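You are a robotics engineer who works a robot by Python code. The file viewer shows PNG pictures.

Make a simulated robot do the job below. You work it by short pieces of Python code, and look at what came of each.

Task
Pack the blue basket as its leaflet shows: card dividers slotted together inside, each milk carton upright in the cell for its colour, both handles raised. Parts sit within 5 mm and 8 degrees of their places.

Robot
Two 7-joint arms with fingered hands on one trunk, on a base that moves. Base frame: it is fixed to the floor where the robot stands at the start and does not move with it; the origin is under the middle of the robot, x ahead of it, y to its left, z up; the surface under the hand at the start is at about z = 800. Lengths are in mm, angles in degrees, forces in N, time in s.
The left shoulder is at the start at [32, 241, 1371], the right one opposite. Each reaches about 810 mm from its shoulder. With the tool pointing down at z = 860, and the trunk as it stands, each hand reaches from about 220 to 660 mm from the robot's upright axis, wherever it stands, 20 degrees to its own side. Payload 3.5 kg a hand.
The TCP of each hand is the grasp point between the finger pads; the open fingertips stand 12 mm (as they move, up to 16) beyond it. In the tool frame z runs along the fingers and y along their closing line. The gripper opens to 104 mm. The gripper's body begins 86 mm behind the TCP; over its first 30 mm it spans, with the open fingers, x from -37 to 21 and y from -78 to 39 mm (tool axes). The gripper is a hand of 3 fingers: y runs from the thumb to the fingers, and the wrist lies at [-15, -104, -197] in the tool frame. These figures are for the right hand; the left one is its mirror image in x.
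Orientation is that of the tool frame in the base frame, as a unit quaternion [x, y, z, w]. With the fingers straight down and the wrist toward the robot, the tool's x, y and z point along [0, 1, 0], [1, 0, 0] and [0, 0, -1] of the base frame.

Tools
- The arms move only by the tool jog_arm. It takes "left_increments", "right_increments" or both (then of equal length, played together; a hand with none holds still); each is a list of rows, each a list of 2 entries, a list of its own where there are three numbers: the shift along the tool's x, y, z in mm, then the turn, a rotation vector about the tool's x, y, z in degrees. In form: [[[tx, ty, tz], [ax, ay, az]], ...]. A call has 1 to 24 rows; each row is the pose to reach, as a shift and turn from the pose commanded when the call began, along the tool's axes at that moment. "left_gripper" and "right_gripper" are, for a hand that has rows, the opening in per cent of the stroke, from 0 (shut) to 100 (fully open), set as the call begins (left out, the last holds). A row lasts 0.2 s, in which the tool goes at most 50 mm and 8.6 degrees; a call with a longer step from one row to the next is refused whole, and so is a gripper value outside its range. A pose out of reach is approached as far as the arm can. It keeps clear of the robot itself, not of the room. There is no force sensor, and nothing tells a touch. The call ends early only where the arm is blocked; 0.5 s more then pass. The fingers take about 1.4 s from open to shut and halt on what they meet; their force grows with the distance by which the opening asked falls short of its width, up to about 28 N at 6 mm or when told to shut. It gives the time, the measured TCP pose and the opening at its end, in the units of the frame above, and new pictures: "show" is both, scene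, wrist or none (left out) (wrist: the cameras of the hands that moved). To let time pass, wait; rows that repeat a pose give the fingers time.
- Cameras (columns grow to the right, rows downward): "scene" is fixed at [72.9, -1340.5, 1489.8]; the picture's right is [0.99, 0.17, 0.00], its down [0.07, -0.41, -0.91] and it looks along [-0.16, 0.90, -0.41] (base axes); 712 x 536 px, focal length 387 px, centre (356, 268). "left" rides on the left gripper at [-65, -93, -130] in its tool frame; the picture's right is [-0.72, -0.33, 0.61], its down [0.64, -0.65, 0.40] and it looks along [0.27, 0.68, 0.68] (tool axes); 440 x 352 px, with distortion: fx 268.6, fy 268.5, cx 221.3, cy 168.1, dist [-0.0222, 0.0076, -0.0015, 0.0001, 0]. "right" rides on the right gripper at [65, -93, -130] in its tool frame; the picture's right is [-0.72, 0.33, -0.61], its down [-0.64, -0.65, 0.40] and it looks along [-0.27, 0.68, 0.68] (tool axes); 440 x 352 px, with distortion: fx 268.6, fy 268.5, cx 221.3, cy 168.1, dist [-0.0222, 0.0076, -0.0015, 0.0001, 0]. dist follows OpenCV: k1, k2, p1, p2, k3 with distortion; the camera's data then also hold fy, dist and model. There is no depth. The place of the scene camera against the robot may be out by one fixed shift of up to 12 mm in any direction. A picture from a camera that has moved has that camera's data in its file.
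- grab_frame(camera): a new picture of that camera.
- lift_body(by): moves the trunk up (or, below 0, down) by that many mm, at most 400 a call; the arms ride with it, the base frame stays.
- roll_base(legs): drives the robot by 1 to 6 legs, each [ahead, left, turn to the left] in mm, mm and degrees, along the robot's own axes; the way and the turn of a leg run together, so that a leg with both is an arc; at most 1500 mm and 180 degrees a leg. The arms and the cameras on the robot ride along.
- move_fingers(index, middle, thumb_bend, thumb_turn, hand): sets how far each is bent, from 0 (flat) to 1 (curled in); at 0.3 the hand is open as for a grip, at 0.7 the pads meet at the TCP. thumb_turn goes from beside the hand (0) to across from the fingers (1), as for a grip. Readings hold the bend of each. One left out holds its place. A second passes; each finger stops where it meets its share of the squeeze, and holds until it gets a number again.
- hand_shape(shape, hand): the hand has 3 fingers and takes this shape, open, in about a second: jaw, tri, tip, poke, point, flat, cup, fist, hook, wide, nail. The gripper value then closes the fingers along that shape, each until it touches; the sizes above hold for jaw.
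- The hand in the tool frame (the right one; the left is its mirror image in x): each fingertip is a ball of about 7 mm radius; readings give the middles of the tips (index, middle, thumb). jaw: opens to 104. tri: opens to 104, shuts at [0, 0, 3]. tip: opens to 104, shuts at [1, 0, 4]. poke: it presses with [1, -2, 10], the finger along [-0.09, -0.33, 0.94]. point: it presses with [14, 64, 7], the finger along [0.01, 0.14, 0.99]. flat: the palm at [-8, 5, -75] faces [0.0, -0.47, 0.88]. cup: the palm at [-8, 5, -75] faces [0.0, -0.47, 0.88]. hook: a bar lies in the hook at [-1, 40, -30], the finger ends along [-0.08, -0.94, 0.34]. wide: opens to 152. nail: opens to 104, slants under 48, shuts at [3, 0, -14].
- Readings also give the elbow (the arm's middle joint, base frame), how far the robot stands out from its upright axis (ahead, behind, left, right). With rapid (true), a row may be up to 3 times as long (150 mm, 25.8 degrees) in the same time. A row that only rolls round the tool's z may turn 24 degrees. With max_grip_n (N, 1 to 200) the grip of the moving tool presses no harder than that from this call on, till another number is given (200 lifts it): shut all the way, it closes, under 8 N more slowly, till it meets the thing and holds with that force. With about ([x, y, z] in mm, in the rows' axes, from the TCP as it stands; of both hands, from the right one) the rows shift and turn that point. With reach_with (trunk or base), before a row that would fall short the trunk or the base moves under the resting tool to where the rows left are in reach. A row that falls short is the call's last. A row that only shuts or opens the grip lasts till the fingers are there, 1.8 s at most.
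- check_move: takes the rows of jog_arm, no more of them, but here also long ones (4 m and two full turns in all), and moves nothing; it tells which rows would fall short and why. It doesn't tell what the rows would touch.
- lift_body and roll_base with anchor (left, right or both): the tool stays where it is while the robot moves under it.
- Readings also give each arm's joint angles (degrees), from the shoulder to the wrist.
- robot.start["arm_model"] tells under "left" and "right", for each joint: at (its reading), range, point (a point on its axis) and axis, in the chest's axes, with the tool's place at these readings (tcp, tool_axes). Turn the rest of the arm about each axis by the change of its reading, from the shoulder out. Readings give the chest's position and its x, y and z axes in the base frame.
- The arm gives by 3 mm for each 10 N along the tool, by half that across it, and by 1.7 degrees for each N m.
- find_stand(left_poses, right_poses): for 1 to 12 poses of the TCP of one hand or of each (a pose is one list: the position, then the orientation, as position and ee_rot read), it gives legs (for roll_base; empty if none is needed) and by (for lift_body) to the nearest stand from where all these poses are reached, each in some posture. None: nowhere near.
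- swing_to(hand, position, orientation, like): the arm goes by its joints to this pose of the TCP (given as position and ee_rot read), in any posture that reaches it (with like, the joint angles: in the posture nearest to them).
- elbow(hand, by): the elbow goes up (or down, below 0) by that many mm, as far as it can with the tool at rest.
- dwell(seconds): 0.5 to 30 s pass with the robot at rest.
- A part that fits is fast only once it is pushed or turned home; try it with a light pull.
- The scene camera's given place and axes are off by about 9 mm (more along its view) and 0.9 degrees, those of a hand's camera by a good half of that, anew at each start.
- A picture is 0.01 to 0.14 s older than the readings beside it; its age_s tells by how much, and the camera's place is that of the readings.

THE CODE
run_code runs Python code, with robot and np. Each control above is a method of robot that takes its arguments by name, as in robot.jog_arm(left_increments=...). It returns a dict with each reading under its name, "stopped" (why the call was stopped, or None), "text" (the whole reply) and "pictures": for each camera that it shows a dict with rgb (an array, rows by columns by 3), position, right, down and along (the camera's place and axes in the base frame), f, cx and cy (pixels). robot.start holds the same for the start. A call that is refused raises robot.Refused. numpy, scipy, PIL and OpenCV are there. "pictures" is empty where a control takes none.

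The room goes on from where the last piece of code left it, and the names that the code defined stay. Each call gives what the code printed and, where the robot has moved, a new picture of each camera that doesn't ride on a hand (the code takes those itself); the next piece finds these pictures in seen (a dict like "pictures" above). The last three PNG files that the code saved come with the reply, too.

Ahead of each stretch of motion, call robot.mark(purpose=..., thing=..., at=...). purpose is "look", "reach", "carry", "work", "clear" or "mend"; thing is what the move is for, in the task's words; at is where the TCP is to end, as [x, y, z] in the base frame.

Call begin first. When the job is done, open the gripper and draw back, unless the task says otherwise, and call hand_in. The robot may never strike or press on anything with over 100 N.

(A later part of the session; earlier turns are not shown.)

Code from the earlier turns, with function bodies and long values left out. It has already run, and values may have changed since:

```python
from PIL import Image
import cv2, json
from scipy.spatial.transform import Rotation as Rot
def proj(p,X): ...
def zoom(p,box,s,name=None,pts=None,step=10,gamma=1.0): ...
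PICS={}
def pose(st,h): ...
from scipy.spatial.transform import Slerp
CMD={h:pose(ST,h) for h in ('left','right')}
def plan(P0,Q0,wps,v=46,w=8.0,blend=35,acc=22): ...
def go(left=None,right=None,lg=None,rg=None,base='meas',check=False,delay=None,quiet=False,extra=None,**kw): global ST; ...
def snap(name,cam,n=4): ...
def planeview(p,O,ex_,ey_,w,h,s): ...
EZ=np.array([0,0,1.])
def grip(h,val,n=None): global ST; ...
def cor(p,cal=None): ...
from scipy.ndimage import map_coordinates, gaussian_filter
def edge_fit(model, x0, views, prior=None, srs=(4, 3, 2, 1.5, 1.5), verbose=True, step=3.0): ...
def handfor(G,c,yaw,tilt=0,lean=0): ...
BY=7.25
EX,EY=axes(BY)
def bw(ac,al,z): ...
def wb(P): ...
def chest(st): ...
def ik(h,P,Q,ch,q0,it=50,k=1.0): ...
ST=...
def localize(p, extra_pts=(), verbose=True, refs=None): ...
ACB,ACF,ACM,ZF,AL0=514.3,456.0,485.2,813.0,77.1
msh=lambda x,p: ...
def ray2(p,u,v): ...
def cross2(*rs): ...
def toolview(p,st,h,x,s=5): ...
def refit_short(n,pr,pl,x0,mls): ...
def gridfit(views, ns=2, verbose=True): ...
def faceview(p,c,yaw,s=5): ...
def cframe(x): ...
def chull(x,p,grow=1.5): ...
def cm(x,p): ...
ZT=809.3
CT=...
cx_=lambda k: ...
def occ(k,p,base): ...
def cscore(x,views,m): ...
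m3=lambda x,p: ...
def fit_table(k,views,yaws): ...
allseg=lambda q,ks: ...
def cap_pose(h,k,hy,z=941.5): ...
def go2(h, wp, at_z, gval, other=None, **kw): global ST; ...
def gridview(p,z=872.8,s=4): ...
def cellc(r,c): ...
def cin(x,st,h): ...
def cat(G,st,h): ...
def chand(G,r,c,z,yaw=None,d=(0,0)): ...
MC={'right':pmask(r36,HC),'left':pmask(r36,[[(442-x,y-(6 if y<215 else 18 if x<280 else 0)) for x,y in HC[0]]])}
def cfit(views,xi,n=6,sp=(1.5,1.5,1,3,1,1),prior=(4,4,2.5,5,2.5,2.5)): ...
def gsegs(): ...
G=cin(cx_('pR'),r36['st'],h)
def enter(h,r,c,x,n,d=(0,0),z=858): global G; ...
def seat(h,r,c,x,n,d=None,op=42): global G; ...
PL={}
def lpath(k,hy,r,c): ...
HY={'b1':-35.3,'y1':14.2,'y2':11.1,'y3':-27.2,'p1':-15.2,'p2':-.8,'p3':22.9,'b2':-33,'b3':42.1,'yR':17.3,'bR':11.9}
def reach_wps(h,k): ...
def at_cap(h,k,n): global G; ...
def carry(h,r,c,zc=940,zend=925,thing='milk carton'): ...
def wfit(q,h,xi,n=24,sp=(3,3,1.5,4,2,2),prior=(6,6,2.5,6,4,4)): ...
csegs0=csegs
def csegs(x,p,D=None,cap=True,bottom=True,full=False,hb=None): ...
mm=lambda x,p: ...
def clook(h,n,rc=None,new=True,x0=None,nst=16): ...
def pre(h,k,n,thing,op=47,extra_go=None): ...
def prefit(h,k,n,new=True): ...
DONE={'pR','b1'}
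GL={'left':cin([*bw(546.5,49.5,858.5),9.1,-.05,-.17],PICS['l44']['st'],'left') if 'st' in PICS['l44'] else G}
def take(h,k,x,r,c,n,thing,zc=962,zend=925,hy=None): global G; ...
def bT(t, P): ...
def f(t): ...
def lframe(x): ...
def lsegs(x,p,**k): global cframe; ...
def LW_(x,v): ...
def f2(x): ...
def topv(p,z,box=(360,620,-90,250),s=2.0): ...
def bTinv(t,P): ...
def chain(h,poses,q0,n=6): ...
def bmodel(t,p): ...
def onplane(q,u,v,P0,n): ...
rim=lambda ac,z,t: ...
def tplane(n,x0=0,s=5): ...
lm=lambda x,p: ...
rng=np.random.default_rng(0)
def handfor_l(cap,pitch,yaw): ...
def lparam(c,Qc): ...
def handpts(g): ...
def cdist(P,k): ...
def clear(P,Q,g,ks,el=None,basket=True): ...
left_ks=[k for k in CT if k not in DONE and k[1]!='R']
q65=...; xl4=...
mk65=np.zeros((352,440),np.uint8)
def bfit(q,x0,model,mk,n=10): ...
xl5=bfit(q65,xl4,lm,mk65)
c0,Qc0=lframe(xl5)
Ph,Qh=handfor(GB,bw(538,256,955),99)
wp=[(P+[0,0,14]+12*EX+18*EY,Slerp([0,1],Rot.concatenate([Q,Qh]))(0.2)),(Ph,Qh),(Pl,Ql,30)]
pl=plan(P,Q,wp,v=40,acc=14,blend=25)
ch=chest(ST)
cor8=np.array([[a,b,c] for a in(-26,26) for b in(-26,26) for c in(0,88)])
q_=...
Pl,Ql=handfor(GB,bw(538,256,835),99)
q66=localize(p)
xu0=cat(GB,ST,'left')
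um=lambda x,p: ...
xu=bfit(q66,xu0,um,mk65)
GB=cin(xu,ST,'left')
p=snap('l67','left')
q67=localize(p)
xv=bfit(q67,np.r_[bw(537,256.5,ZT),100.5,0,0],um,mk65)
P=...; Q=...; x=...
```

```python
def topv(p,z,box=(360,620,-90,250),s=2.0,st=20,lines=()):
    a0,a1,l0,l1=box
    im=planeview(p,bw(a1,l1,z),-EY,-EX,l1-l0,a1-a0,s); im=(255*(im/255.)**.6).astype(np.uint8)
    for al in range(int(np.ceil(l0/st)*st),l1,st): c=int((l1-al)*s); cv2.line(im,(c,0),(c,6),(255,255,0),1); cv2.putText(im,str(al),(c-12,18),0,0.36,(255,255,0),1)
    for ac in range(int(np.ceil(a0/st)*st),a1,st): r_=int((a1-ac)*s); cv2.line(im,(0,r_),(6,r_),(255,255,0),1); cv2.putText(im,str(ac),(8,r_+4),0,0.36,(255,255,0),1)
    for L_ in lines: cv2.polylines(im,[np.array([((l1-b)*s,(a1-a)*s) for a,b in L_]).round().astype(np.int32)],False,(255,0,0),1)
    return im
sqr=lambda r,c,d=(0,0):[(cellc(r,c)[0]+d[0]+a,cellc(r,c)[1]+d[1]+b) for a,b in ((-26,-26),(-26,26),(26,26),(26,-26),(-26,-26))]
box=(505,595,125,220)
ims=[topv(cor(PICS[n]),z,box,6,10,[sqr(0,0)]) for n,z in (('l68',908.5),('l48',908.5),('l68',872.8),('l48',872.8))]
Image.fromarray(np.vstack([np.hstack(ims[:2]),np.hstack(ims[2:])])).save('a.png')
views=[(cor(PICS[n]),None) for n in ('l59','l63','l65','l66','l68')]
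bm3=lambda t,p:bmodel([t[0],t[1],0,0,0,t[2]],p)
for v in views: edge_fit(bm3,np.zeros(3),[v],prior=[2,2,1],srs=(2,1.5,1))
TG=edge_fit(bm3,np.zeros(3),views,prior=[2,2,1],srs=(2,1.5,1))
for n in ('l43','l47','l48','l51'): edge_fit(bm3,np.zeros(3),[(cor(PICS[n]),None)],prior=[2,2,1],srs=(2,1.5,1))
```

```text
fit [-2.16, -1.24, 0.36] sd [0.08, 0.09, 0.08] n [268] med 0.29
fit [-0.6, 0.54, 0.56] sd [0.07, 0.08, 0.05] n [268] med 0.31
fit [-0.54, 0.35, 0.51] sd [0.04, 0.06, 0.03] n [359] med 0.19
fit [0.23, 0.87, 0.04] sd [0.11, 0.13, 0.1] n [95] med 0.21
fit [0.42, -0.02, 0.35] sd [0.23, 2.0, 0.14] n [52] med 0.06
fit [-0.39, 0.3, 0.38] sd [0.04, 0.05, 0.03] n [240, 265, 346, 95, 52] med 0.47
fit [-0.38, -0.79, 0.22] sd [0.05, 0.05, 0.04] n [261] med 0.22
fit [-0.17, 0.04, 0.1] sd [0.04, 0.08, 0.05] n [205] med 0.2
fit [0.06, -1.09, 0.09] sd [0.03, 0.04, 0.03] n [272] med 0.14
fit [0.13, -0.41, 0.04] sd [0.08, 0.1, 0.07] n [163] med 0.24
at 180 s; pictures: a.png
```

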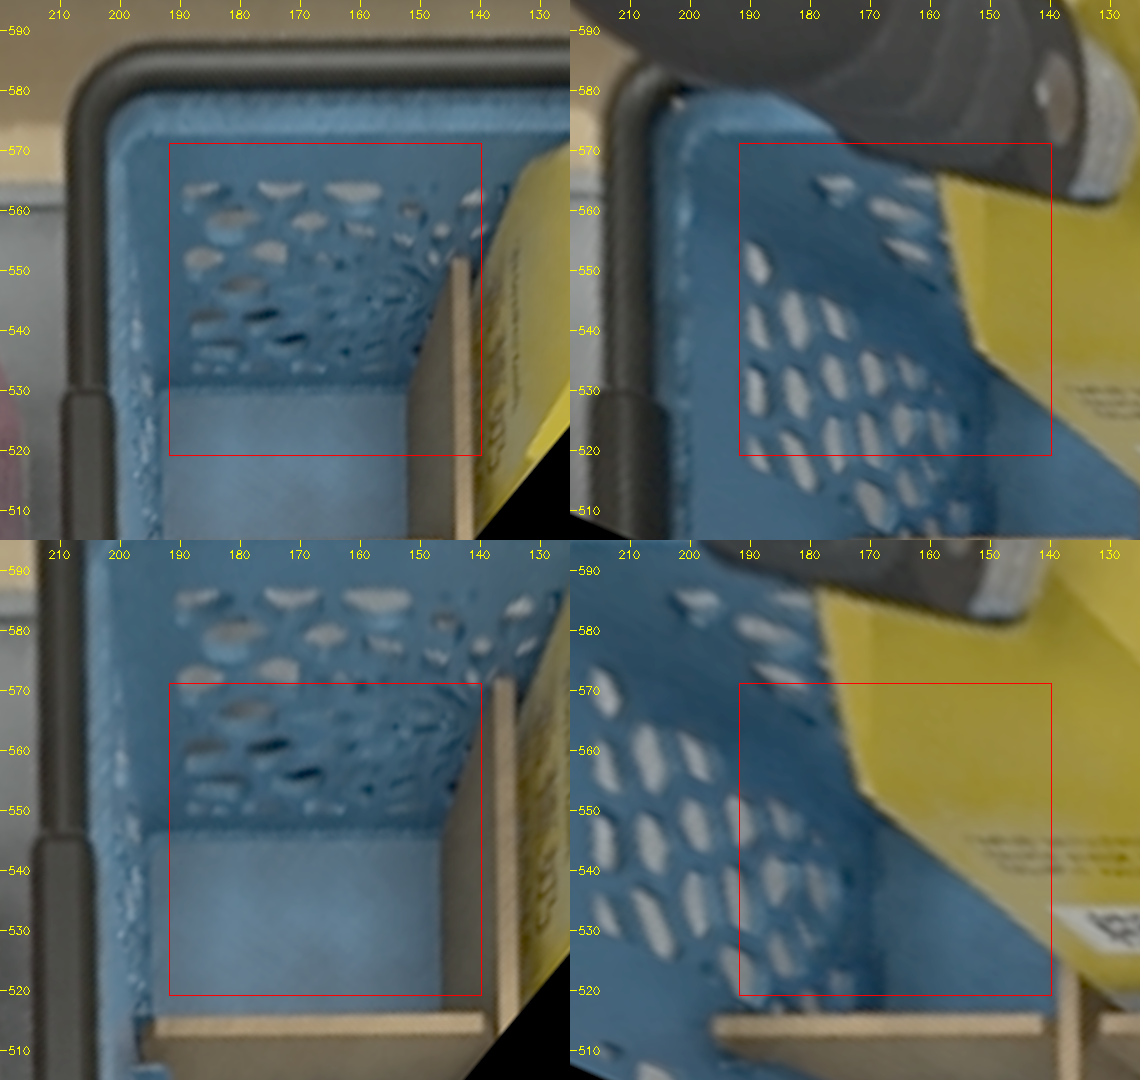

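```python
def cmask(q,x,h):
    m=(MC[h]>0).astype(np.uint8).copy(); c,Qc=cframe(x)
    V=np.array([[a,b,z] for a in(-27,27) for b in(-27,27) for z in(0,90)]+[[a,b,138] for a in(-16,16) for b in(-16,16)])
    hull=lambda Pw:cv2.convexHull(proj(q,Pw).astype(np.float32)).round().astype(np.int32)
    cv2.fillConvexPoly(m,hull(c+Qc.apply(V)),0)
    for rc in PLACED:
        V2=np.array([[a,b,z] for a in(-26,26) for b in(-26,26) for z in(62,90)]+[[a,b,137] for a in(-15,15) for b in(-15,15)])
        Pw=bw(*cellc(*rc),ZF)+Rot.from_euler('z',BY,degrees=True).apply(V2)
        if ((Pw-q['position'])@q['along']).min()>20: cv2.fillConvexPoly(m,hull(Pw),0)
    return m
PLACED=[(0,3),(0,2),(0,1)]
def gridoff(q,x,h,rc):
    m=cmask(q,x,h); res=[]
    for da in (-1.2,0,1.2):
        for dl in (-1.2,0,1.2):
            t=edge_fit(bm3,np.array([da,dl,0.3]),[(q,m)],prior=[2,2,.4],srs=(2,1.2,1),verbose=False); res.append((cscore(t,[(q,m)],bm3),t))
    res.sort(key=lambda a:-a[0]); t=res[0][1]; cc=bw(*cellc(*rc),872.8); d=wb(bT([t[0],t[1],0,0,0,t[2]],cc)-cc)[:2]
    print('grid',[int(a[0]) for a in res],t.round(2),'cell offset',d.round(1)); return d,t
def clook(h,n,rc=None,new=True,x0=None,nst=16):
    global DG
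    nm=h[0]+n; p=snap(nm,h) if new else PICS[nm]; q=localize(p); xi=cat(G,ST,h) if x0 is None else np.array(x0)
    out=wfit(q,h,xi,n=nst) if nst>4 else wfit(q,h,xi,n=6,sp=(1,1,1,2,.8,.8))
    x=edge_fit(lambda x,p:csegs(x,p),out[0][1],[(q,MC[h])],prior=(4,4,2.5,5,2.5,2.5),srs=(1.5,1),step=2,verbose=False)
    w_=wb(x[:3]); Gn=cin(x,ST,h); capt=Gn[0]+Gn[1].apply([0,0,130])
    print('scores',[int(o[0]) for o in out[:6]],'expected',wb(xi[:3]),xi[3:])
    DG,t=gridoff(q,x,h,rc)
    print('carton bottom',w_,'yaw',round(x[3],1),'tilt',np.round(x[4:],2).tolist(),'cap in hand',capt,'gap',ST[h+'_finger_gap'],'OFF CELL',(w_[:2]-cellc(*rc)-DG).round(1))
    box=(0,100,290,352) if h=='right' else (150,100,440,352)
    zoom(q,box,4,'a.png',step=20,gamma=.6,pts=[np.array(s_) for s_ in csegs(x,q)]+[bT([t[0],t[1],0,0,0,t[2]],g_) for g_ in gsegs()])
    return x
def bias(r,c): return np.array([{0:-4.,1:0.,2:4.}[r],{0:-1.,1:0.,2:0.,3:1.}[c]])
def carry(h,r,c,zc=940,zend=925,thing='milk carton'):
    P,Q=pose(ST,h); Pe,Qe=chand(G,r,c,zend,d=bias(r,c)); dz=zc-ZT
    robot.mark(purpose='carry',thing=thing,at=chand(G,r,c,ZF)[0].tolist())
    return [(P+[0,0,25],None,18),(P+[0,0,dz],None),(Pe+(zc-zend)*EZ,Qe),(Pe,Qe,20)]
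YG=BY+0.35
def lower(h,r,c,x,n,z=881):
    global G
    G=cin(x,ST,h); z0=x[2]; b=bias(r,c)+DG
    wp=[chand(G,r,c,z0-7,YG,d=b)+(9,)]
    if r!=1: wp+=[chand(G,r,c,900,YG,d=b)+(14,),chand(G,r,c,890,YG,d=DG+bias(r,c)*.15)+(10,)]
    wp+=[chand(G,r,c,z,YG,d=DG+bias(r,c)*.15)+(14,)]
    go(**{h:wp},w=3,blend=3)
    return clook(h,n,(r,c),nst=2)
def enter(h,r,c,x,n,z=863):
    global G
    G=cin(x,ST,h); z0=x[2]
    go(**{h:[chand(G,r,c,z0-4,YG,d=DG)+(6,),chand(G,r,c,z,YG,d=DG)+(7,)]},w=2,blend=2,acc=10)
    return clook(h,n,(r,c),nst=2)
def seat(h,r,c,x,n,op=42):
    global G
    G=cin(x,ST,h); w_=wb(x[:3]); cc=np.array(cellc(r,c)); d=DG+(w_[:2]-cc-DG)*0.5
    go(**{h:[chand(G,r,c,ZF-0.7,YG,d=d)]},v=16,acc=10,w=2)
    robot.mark(purpose='clear',thing='milk carton',at=(pose(ST,h)[0]+[0,0,45]).tolist())
    gp=ST[h+'_finger_gap']; grip(h,op); PLACED.append((r,c))
    q=localize(snap(h[0]+n,h)); mc=lambda y,p:csegs0([y[0],y[1],y[2],y[3],0,0],p,bottom=False)
    y=edge_fit(mc,np.r_[bw(*(cc+DG),ZF),YG],[(q,MC[h])],prior=[2,2,2,3],srs=(4,2,1.5,1),verbose=False)
    print('seated',wb(y[:3]),round(y[3],1),'cell',cc.round(1),'gap before',gp); PL[(r,c)]=y
    box=(0,100,290,352) if h=='right' else (150,100,440,352)
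    zoom(q,box,3,'c.png',step=20,gamma=.6,pts=[np.array(s_) for s_ in mc(y,q)]+gsegs()); return y
x=take('left','p3',x,0,0,'69','pink milk carton',zc=942,zend=926)
```

```text
3 rows, clock 180.6
left [498.9 317.1 941.6] ypr [ 9.4  0.2 -0. ] gap 63.0 j [ 72.  39. -87.  92.  41. -58.  61.] elb [ 166.  463. 1199.] dcmd [-0.1  3.2  1. ]
cap in hand before [3.9 0.7 0.8]
grip left gap 23.1 [[-6.4, 15.6, 4.5], [9.9, 18.7, 3.0], [-0.1, -18.9, 2.9]] [498.9, 317.1, 941.1] 182.9 None
8 rows, clock 184.9
left [ 513.6  228.7 1057.6] ypr [ 7.1 -0.4  1. ] gap 20.7 j [ 84.  28. -84.  97.  48. -75.  63.] elb [ 213.  431. 1245.] dcmd [-0.1  4.7  0.6]
loc l69 60 [-0.54, 1.69, -2.27, 0.02, -0.02, 0.03] med 0.07
scores [111, 90, 88, 87, 85, 81] expected [541.4 166.6 926.9] [ 7.2 -0.3 -0.4]
grid [261, 261, 261, 234, 234, 234, 234, 172, 172] [-0.4 -2.1  0.4] cell offset [-1.  -1.7]
carton bottom [536.6 163.4 924.2] yaw 8.6 tilt [-1.41, 0.75] cap in hand [4.3 0.3 3.5] gap 20.7 OFF CELL [-7.5 -0.6]
at 185 s; pictures: scene, a.png
```

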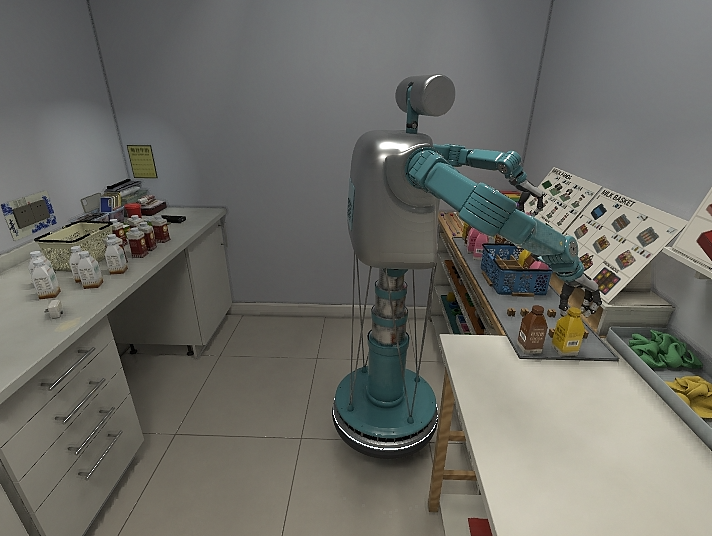

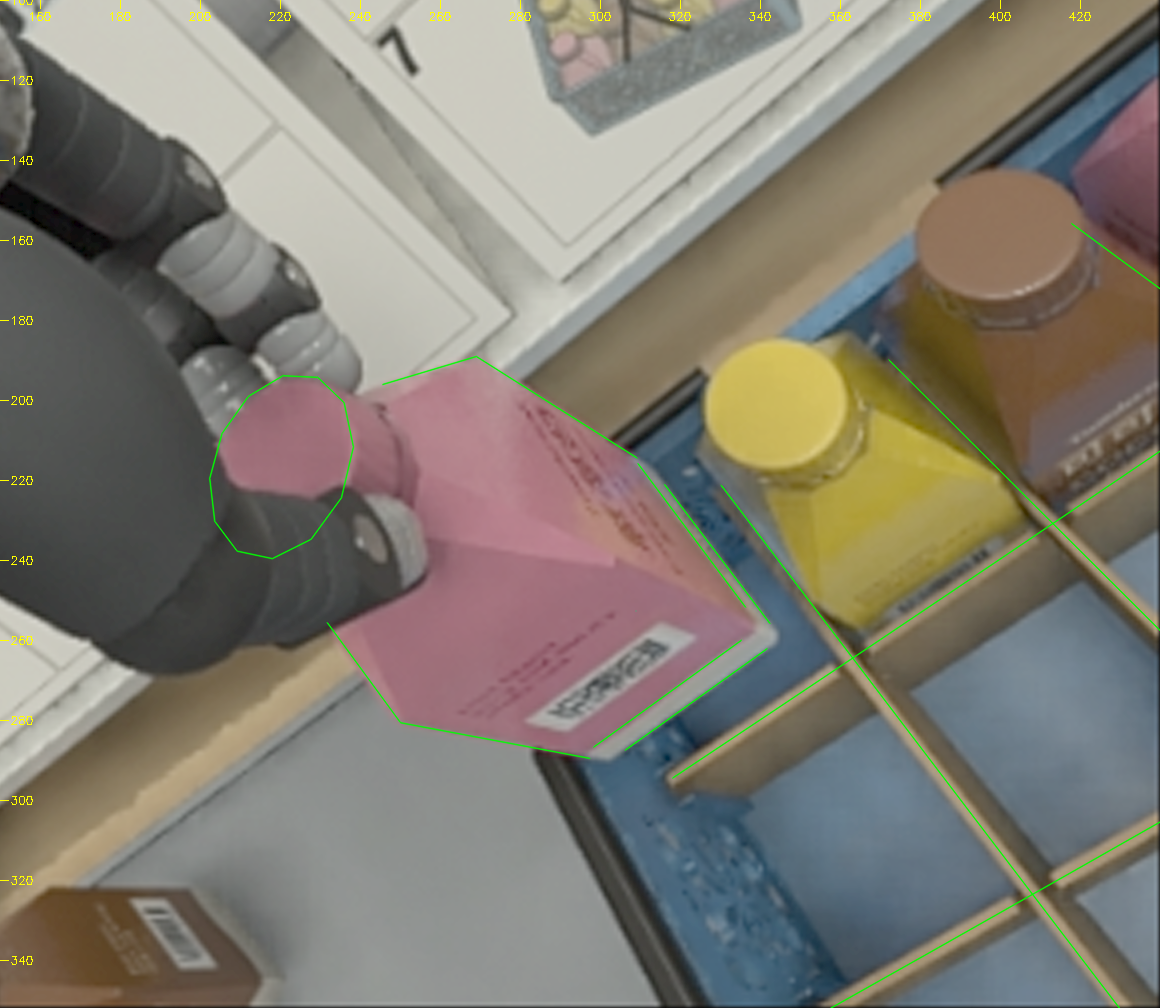

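```python
def gl_(t=(0,0,0)): return [[tuple(wb(P_)[:2]) for P_ in bT([t[0],t[1],0,0,0,t[2]],g_)] for g_ in gsegs()]
box=(420,560,50,210)
ims=[topv(cor(PICS[n]),872.8,box,3.6,10,gl_()) for n in ('l69','l51','l68','l65')]
Image.fromarray(np.vstack([np.hstack(ims[:2]),np.hstack(ims[2:])])).save('a.png')
def prof(n,kind,c0,rng_,w=7):
    p=cor(PICS[n]); o=np.arange(-w,w+.01,.2)
    P_=[[bw(s_,c0+e,872.8) if kind=='S' else bw(c0+e,s_,872.8) for e in o] for s_ in np.linspace(*rng_,12)]
    u=proj(p,np.array(P_).reshape(-1,3)); v=map_coordinates(p['rgb'][...,0].astype(float),[u[:,1],u[:,0]],order=1).reshape(12,-1).mean(0)
    g_=np.gradient(v); i=v.argmax(); a=o[g_[:i+1].argmax()]; b=o[i+g_[i:].argmin()]; return round(c0+(a+b)/2,1),round(b-a,1)
for n in ('l69','l51','l48','l47'): print(n,'S0',prof(n,'S',136.7,(465,505)),'S1',prof(n,'S',78.1,(480,508)),'B',prof(n,'L',514.8,(88,128)),prof(n,'L',514.6,(145,180)),'F',prof(n,'L',455.5,(110,128)))
print('l68',prof('l68','S',136,(525,560)),prof('l68','L',514.6,(145,185)))
```

```text
l69 S0 (np.float64(134.9), np.float64(3.2)) S1 (np.float64(75.5), np.float64(3.6)) B (np.float64(514.0), np.float64(3.2)) (np.float64(513.4), np.float64(3.2)) F (np.float64(454.6), np.float64(3.0))
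l51 S0 (np.float64(136.6), np.float64(3.0)) S1 (np.float64(77.4), np.float64(2.2)) B (np.float64(514.7), np.float64(3.0)) (np.float64(514.4), np.float64(3.2)) F (np.float64(455.8), np.float64(3.0))
l48 S0 (np.float64(136.6), np.float64(3.0)) S1 (np.float64(77.0), np.float64(3.0)) B (np.float64(514.7), np.float64(3.0)) (np.float64(514.3), np.float64(3.0)) F (np.float64(461.8), np.float64(1.4))
l47 S0 (np.float64(136.9), np.float64(3.2)) S1 (np.float64(78.0), np.float64(3.0)) B (np.float64(514.4), np.float64(3.2)) (np.float64(514.1), np.float64(3.0)) F (np.float64(462.0), np.float64(1.0))
l68 (np.float64(135.6), np.float64(3.2)) (np.float64(514.3), np.float64(3.0))
at 185 s; pictures: a.png
```

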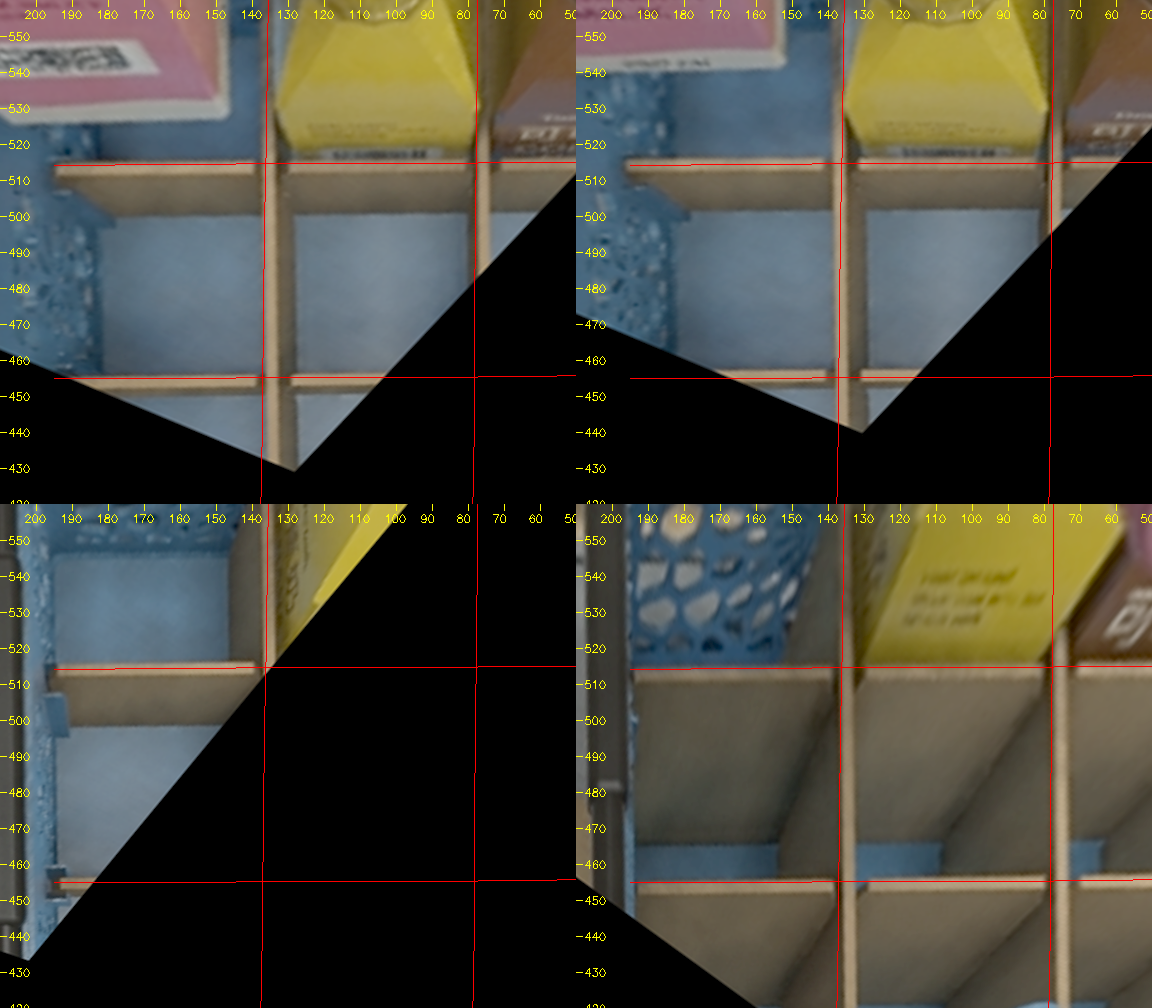

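```python
T0=np.array([-0.4,-2.0,0.4])
def celloff(rc,t=None):
    t=T0 if t is None else t; cc=bw(*cellc(*rc),872.8); return wb(bT([t[0],t[1],0,0,0,t[2]],cc)-cc)[:2]
def gridoff(q,x,h,rc):
    m=cmask(q,x,h); res=[]
    for da in (-1.2,0,1.2):
        for dl in (-1.2,0,1.2):
            t=edge_fit(bm3,T0+[da,dl,0],[(q,m)],prior=[2,2,.3],srs=(2,1.2,1),verbose=False); res.append((cscore(t,[(q,m)],bm3),t))
    res.sort(key=lambda a:-a[0]); t=res[0][1]; d=celloff(rc,t)
    print('grid',[int(a[0]) for a in res],t.round(2),'cell offset',d.round(1)); return d,t
def carry(h,r,c,zc=940,zend=925,thing='milk carton'):
    P,Q=pose(ST,h); Pe,Qe=chand(G,r,c,zend,YG,d=bias(r,c)+celloff((r,c))); dz=zc-ZT
    robot.mark(purpose='carry',thing=thing,at=chand(G,r,c,ZF)[0].tolist())
    return [(P+[0,0,25],None,18),(P+[0,0,dz],None),(Pe+(zc-zend)*EZ,Qe),(Pe,Qe,20)]
GL['left']=cin(x,ST,'left')
x=lower('left',0,0,x,'70')
```

```text
7 rows, clock 186.7
left [ 515.8  225.6 1014.8] ypr [ 6.3 -0.9  2. ] gap 20.4 j [ 81.  27. -87.  94.  43. -71.  64.] elb [ 215.  422. 1226.] dcmd [-2.7  3.8  1.1]
loc l70 54 [-0.65, 1.65, -1.56, 0.02, 0.05, 0.06] med 0.09
scores [126, 125, 125, 125, 101, 98] expected [539.7 162.3 881.5] [ 7.7 -0.4  0.3]
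grid [260, 260, 260, 260, 260, 260, 260, 260, 259] [-0.7 -1.9  0.3] cell offset [-1.2 -1.6]
carton bottom [542.2 163.5 882.1] yaw 8.1 tilt [0.44, -0.23] cap in hand [3.8 1.3 2.8] gap 20.4 OFF CELL [-1.7 -0.7]
at 187 s; pictures: scene, a.png
```

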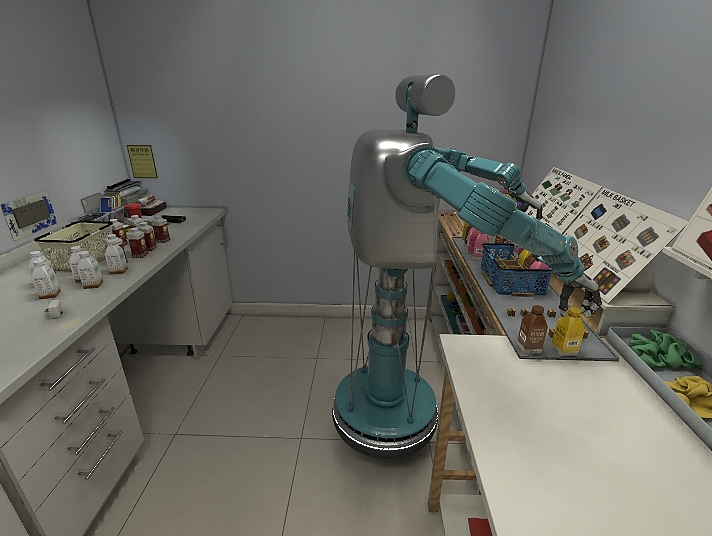

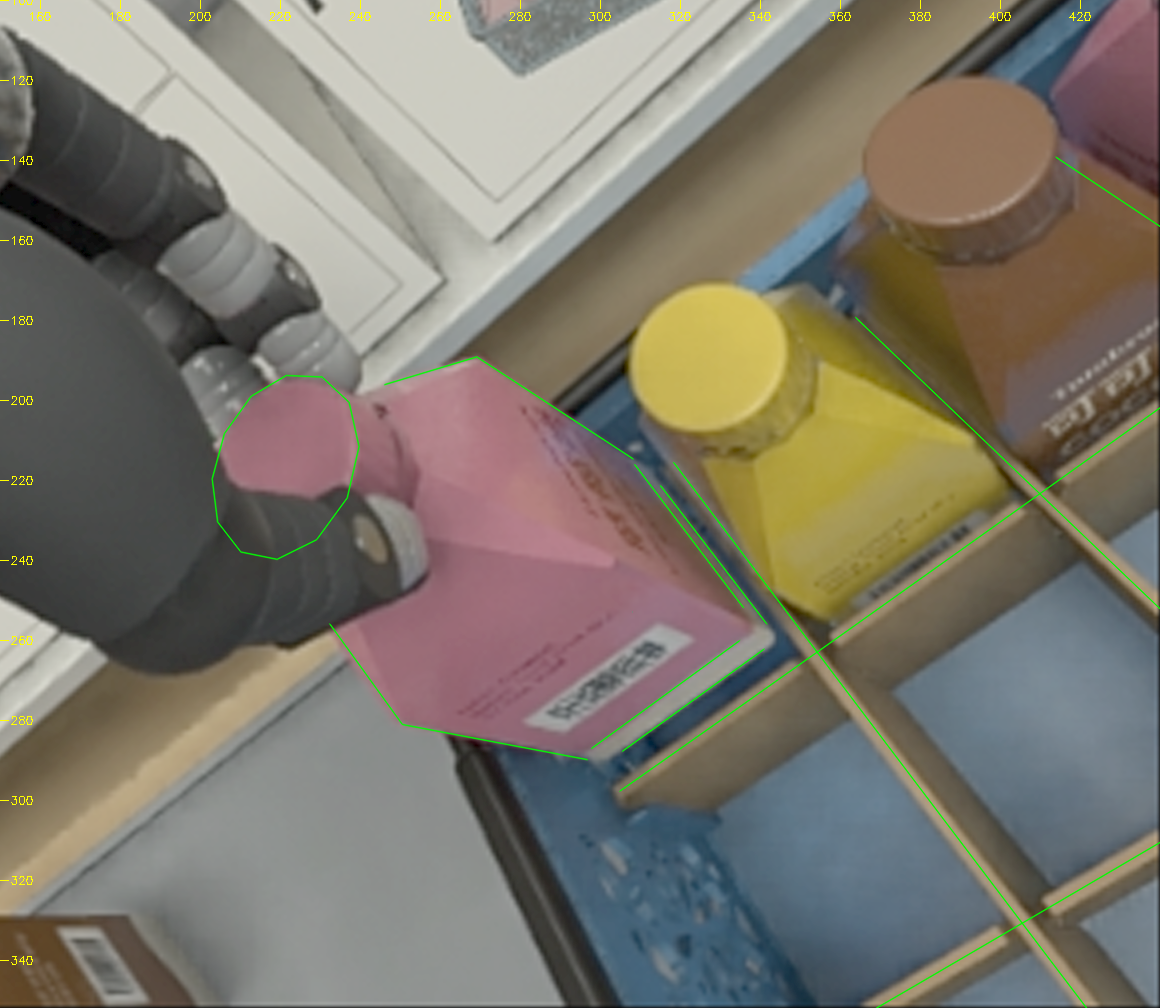

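```python
def enter(h,r,c,x,n,z=863):
    global G
    G=cin(x,ST,h); z0=x[2]; d=DG-bias(r,c)*[0.15,0]
    go(**{h:[chand(G,r,c,z0-4,YG,d=d)+(6,),chand(G,r,c,z,YG,d=d)+(7,)]},w=2,blend=2,acc=10)
    return clook(h,n,(r,c),nst=2)
x=enter('left',0,0,x,'71')
```

```text
6 rows, clock 188.2
left [521.4 225.9 994. ] ypr [ 5.9 -0.9  2.1] gap 20.4 j [ 78.  26. -88.  92.  41. -68.  64.] elb [ 215.  419. 1216.] dcmd [ 0.2  2.  -0.6]
loc l71 50 [-0.14, 1.69, -0.82, 0.02, 0.05, 0.07] med 0.11
scores [134, 88, 82, 82, 80, 66] expected [548.  163.3 861.3] [ 7.7  0.5 -0.3]
grid [229, 229, 229, 228, 228, 228, 228, 228, 228] [-0.6 -1.8  0.2] cell offset [-0.9 -1.6]
carton bottom [544.4 165.1 862.7] yaw 8.0 tilt [0.52, 0.31] cap in hand [ 5.5 -1.   1.4] gap 20.4 OFF CELL [0.1 0.9]
at 188 s; pictures: scene, a.png
```

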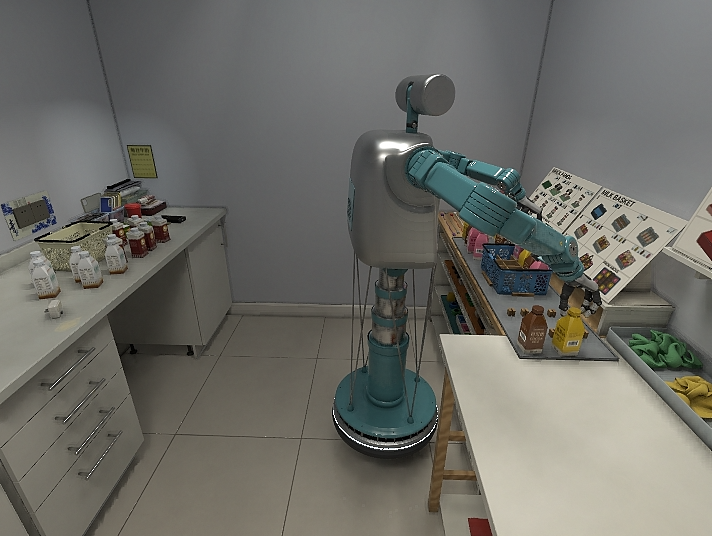

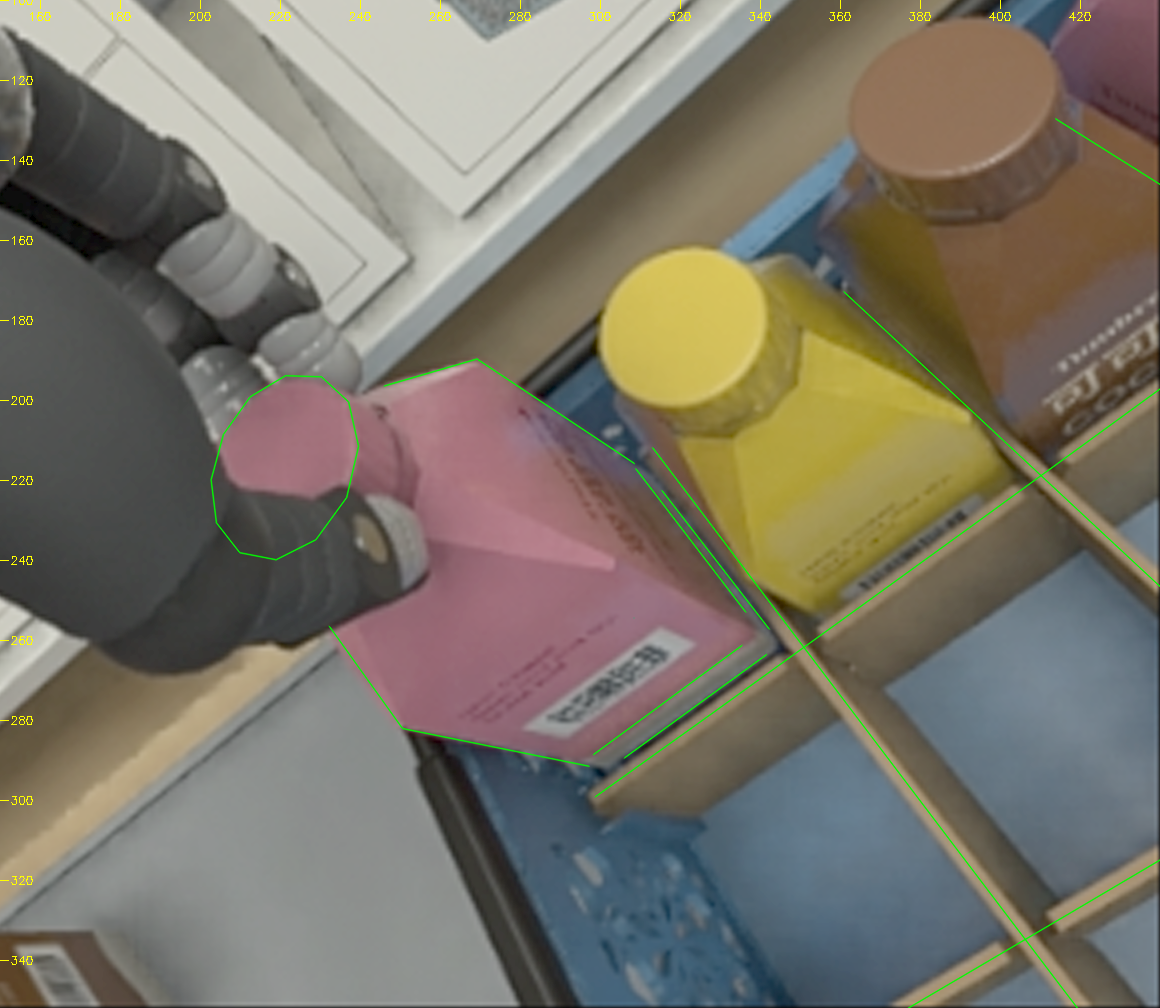

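```python
def seat(h,r,c,x,n,op=42,dd=None):
    global G
    G=cin(x,ST,h); w_=wb(x[:3]); cc=np.array(cellc(r,c)); d=DG+((w_[:2]-cc-DG)*0.3 if dd is None else dd)
    go(**{h:[chand(G,r,c,848,YG,d=d)+(9,),chand(G,r,c,ZF-0.7,YG,d=d)]},v=16,acc=10,w=2)
    P,Q=pose(ST,h); Pc=CMD[h][0]
    if ST['stopped'] or (P-Pc)[2]>5 or not 15<ST[h+'_finger_gap']<30: print('CHECK'); return clook(h,n,(r,c),nst=2)
    robot.mark(purpose='clear',thing='milk carton',at=(P+[0,0,45]).tolist())
    gp=ST[h+'_finger_gap']; grip(h,op); PLACED.append((r,c))
    q=localize(snap(h[0]+n,h)); mc=lambda y,p:csegs0([y[0],y[1],y[2],y[3],0,0],p,bottom=False)
    y=edge_fit(mc,np.r_[bw(*(cc+DG),ZF),YG],[(q,MC[h])],prior=[2,2,2,3],srs=(4,2,1.5,1),verbose=False)
    print('seated',wb(y[:3]),round(y[3],1),'cell',(cc+DG).round(1),'gap before',gp); PL[(r,c)]=y
    box=(0,100,290,352) if h=='right' else (150,100,440,352)
    zoom(q,box,3,'c.png',step=20,gamma=.6,pts=[np.array(s_) for s_ in mc(y,q)]+[bT([T0[0],T0[1],0,0,0,T0[2]],g_) for g_ in gsegs()]); return y
x=seat('left',0,0,x,'72',dd=np.array([0.4,-0.3]))
```

```text
5 rows, clock 189.6
left [520.3 226.8 945.1] ypr [ 5.4 -1.1  1.7] gap 20.4 j [ 74.  26. -90.  88.  37. -62.  65.] elb [ 209.  414. 1194.] dcmd [-0.4  3.2  0.8]
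grip left gap 43.9 [[-5.8, 29.3, 4.2], [11.6, 29.3, 4.2], [0.6, -30.1, 3.2]] [520.2, 226.3, 945.1] 191.1 None
loc l72 31 [-0.24, 1.52, -1.81, 0.02, 0.05, 0.01] med 0.11
seated [545.5 163.9 814.1] 6.0 cell [544.2 164.2] gap before 20.4
at 191 s; pictures: scene, c.png
```

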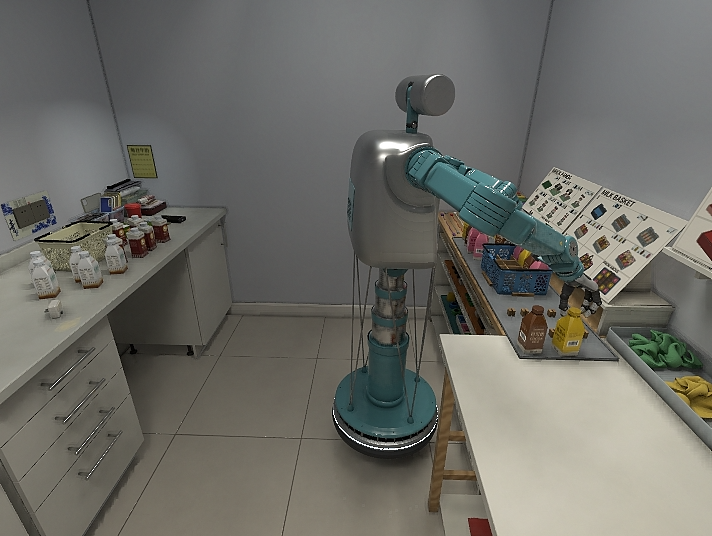

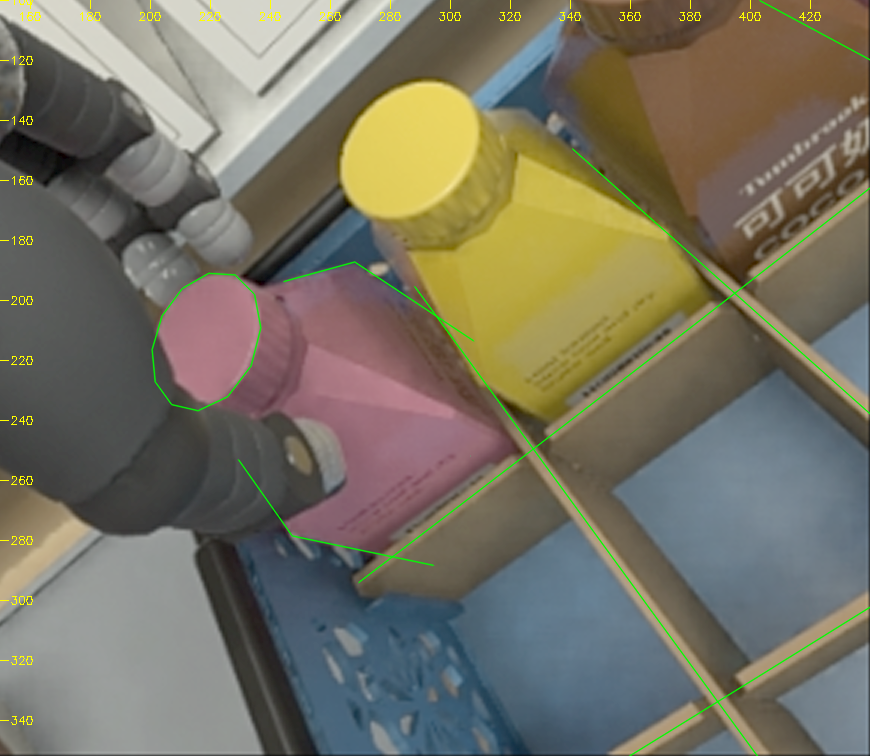

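```python
xyR=at_cap('right','yR','73'); GyR=G
# refresh the map of the cartons left of the basket from earlier pictures
for k,names in (('b3',['l46','l68']),('b2',['l46']),('y2',['l46','l50']),('p1',['l42','l53'])):
    vs=[(cor(PICS[n]),MC['left']) for n in names]; res=[]
    for dx in (-3,0,3):
        for dy in (-3,0,3):
            y=edge_fit(m3,np.array(CT[k])+[dx,dy,0],vs,prior=[4,4,5],srs=(5,3,1.5,1),verbose=False); res.append((cscore(y,vs,m3),y))
    res.sort(key=lambda a:-a[0]); print(k,np.round(CT[k],1),res[0],res[1][0])
```

```text
localize: too few 0
yR score 88 [ 531.  -322.3  810.2   16.2    0.     0. ] was [ 531.  -322.2  809.3   17.3] cap in hand [-1.5  1.3 -2.1]
b3 [495.8 489.7  42.1] (np.int64(124), array([495.7, 485.6,  34.9])) 123
b2 [355.5 504.   57. ] (np.int64(35), array([357.1, 504.7,  56.7])) 34
y2 [501.6 608.5  11.1] (np.int64(60), array([502.2, 606.7,   7.8])) 54
p1 [375.  349.7  74.8] (np.int64(105), array([373.9, 348.8,  74.8])) 105
at 191 s; pictures: b.png
```

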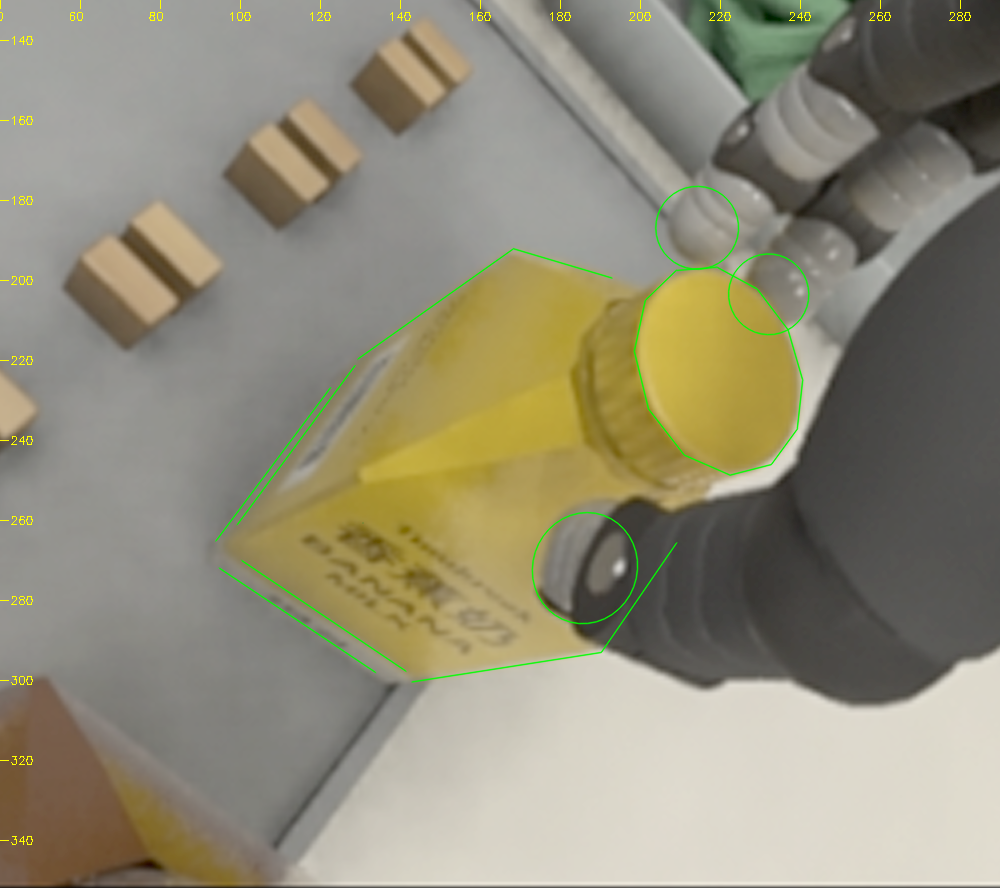

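```python
CT['b3']=[495.7,485.6,34.9]; HY['b3']=34.9; CT['y2']=[502.2,606.7,8.5]; HY['y2']=8.5; CT['p1']=[373.9,348.8,74.8]; CT['b2']=[357,504.6,56.8]
def pre_wp(h,k):
    P,Q=pose(ST,h); g,Qg=cap_pose(h,k,HY[k]); u=(P-g)*[1,1,0]; u/=np.linalg.norm(u); wp=[]
    if P[2]<980: wp+=[(P+[0,0,20],None,25),(np.r_[P[:2],992],None)]
    return wp+[(np.r_[g[:2],992]+10*u,Qg),(np.r_[g[:2],968],Qg,25)],g
wl,g=pre_wp('left','b3'); robot.mark(purpose='reach',thing='brown milk carton',at=g.tolist())
Pr,Qr=pose(ST,'right')
go(left=wl,right=[(Pr+3*EZ,None,6)],v=48,acc=18)
xb3=prefit('left','b3','74'); Image.open('a.png').save('c.png')
G=cin(xyR,ST,'right'); print(G[0]+G[1].apply([0,0,130]))
robot.mark(purpose='reach',thing='yellow milk carton',at=pose(ST,'right')[0].tolist())
grip('right',0,20); DONE.add('yR')
if 17<ST['right_finger_gap']<33:
    go(right=carry('right',1,3,942,926,'yellow milk carton'),v=42,acc=16)
    x=clook('right','74',(1,3))
```

```text
9 rows, clock 193.3
left [496.5 483.9 966. ] ypr [34.8 -0.3 -0.3] gap 43.9 j [ 74.  47. -84.  80.  45. -59.  65.] elb [ 135.  498. 1217.] dcmd [-2.5  2.9  1. ]
right [ 531.7 -322.1  942. ] ypr [17.7  0.  -0. ] gap 42.8 j [ 58.  86. -83. 107.  55. -31.  38.] elb [ 223. -496. 1266.] dcmd [ 0.7 -1.3 -1.4]
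localize: too few 0
b3 scores [89, 89, 89, 89, 89, 89] [497.1 486.2 810.   35.3] was [495.7 485.6 809.3  34.9]
[-0.  -0.7  1.8]
grip right gap 22.4 [[5.3, 19.7, 3.8], [-11.0, 18.9, 4.5], [0.2, -20.6, 2.9]] [531.5, -321.9, 942.0] 194.7 None
15 rows, clock 198.4
right [ 484.8   52.  1058.8] ypr [ 8.9  0.2 -0.1] gap 20.7 j [ 80.  27. -81. 112.  43. -96.  86.] elb [ 400. -258. 1226.] dcmd [-0.7 -0.1  0.7]
loc r74 71 [-0.22, 0.12, -0.82, -0.0, -0.02, 0.1] med 0.06
scores [134, 132, 128, 128, 127, 124] expected [486.2  -9.8 927. ] [ 7.5 -0.1  0.2]
grid [357, 357, 357, 357, 357, 357, 357, 357, 357] [ 0.1 -2.2  0.4] cell offset [ 0.7 -2.2]
carton bottom [485.6 -13.3 925.3] yaw 9.2 tilt [-0.77, 1.6] cap in hand [-2.5  1.9  3.6] gap 20.7 OFF CELL [-0.7 -1. ]
at 198 s; pictures: scene, c.png, a.png
```

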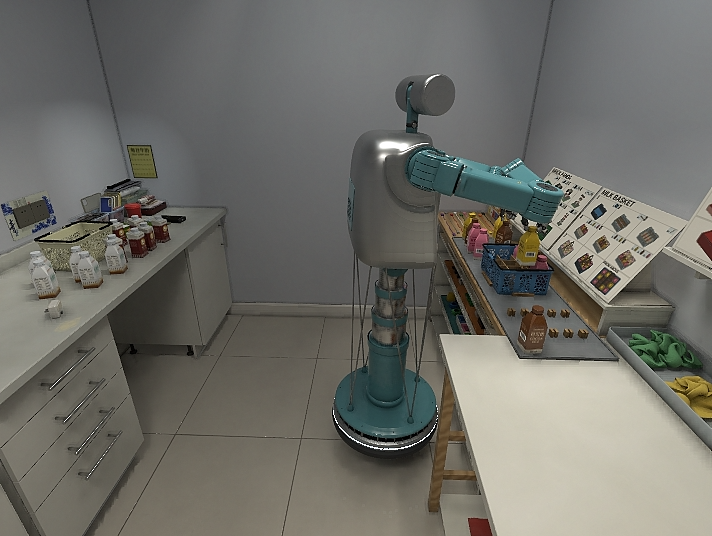

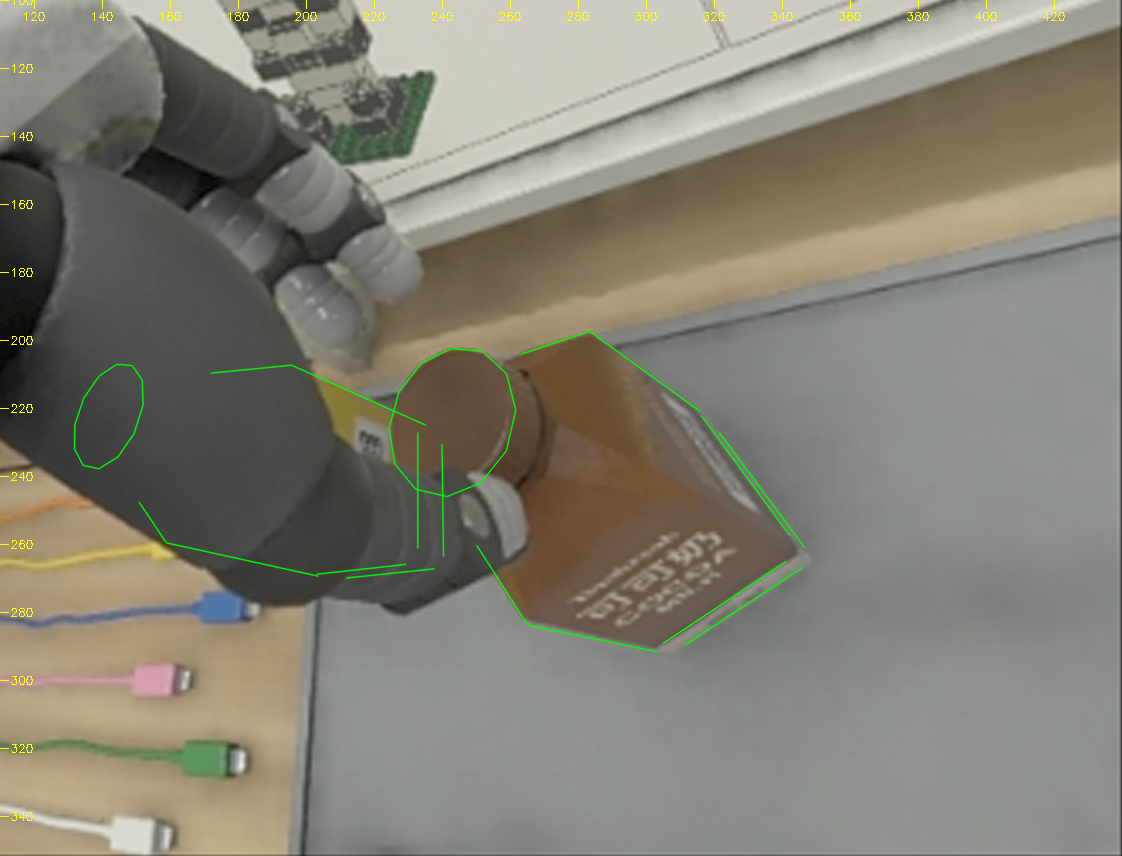

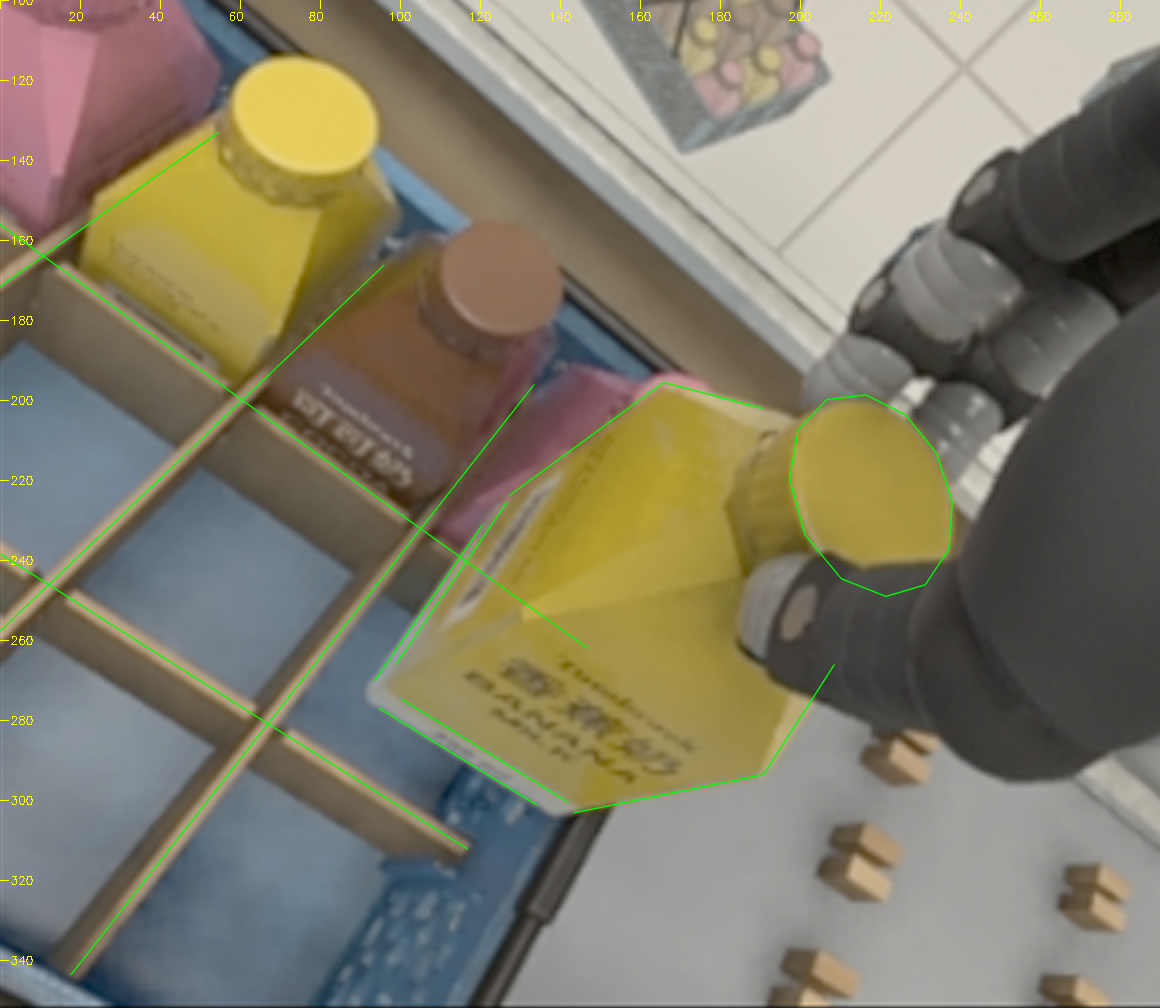

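```python
GL['right']=cin(x,ST,'right')
x=lower('right',1,3,x,'75')
```

```text
7 rows, clock 200.3
right [ 481.9   52.5 1013.8] ypr [ 7.1 -1.4  0.6] gap 20.7 j [ 75.  27. -85. 112.  34. -93.  90.] elb [ 397. -258. 1202.] dcmd [-0.6  1.  -0.1]
loc r75 60 [0.64, 0.34, 0.43, 0.03, -0.07, -0.02] med 0.06
scores [127, 126, 126, 126, 126, 121] expected [486.8 -11.3 880.2] [ 7.4 -0.  -0. ]
grid [397, 397, 397, 397, 396, 396, 396, 396, 396] [-0.1 -2.5  0.5] cell offset [ 0.7 -2.5]
carton bottom [486.8 -12.3 880.8] yaw 6.8 tilt [-0.19, -0.1] cap in hand [-3.1  1.8  3.1] gap 20.7 OFF CELL [0.5 0.3]
at 200 s; pictures: scene, a.png
```

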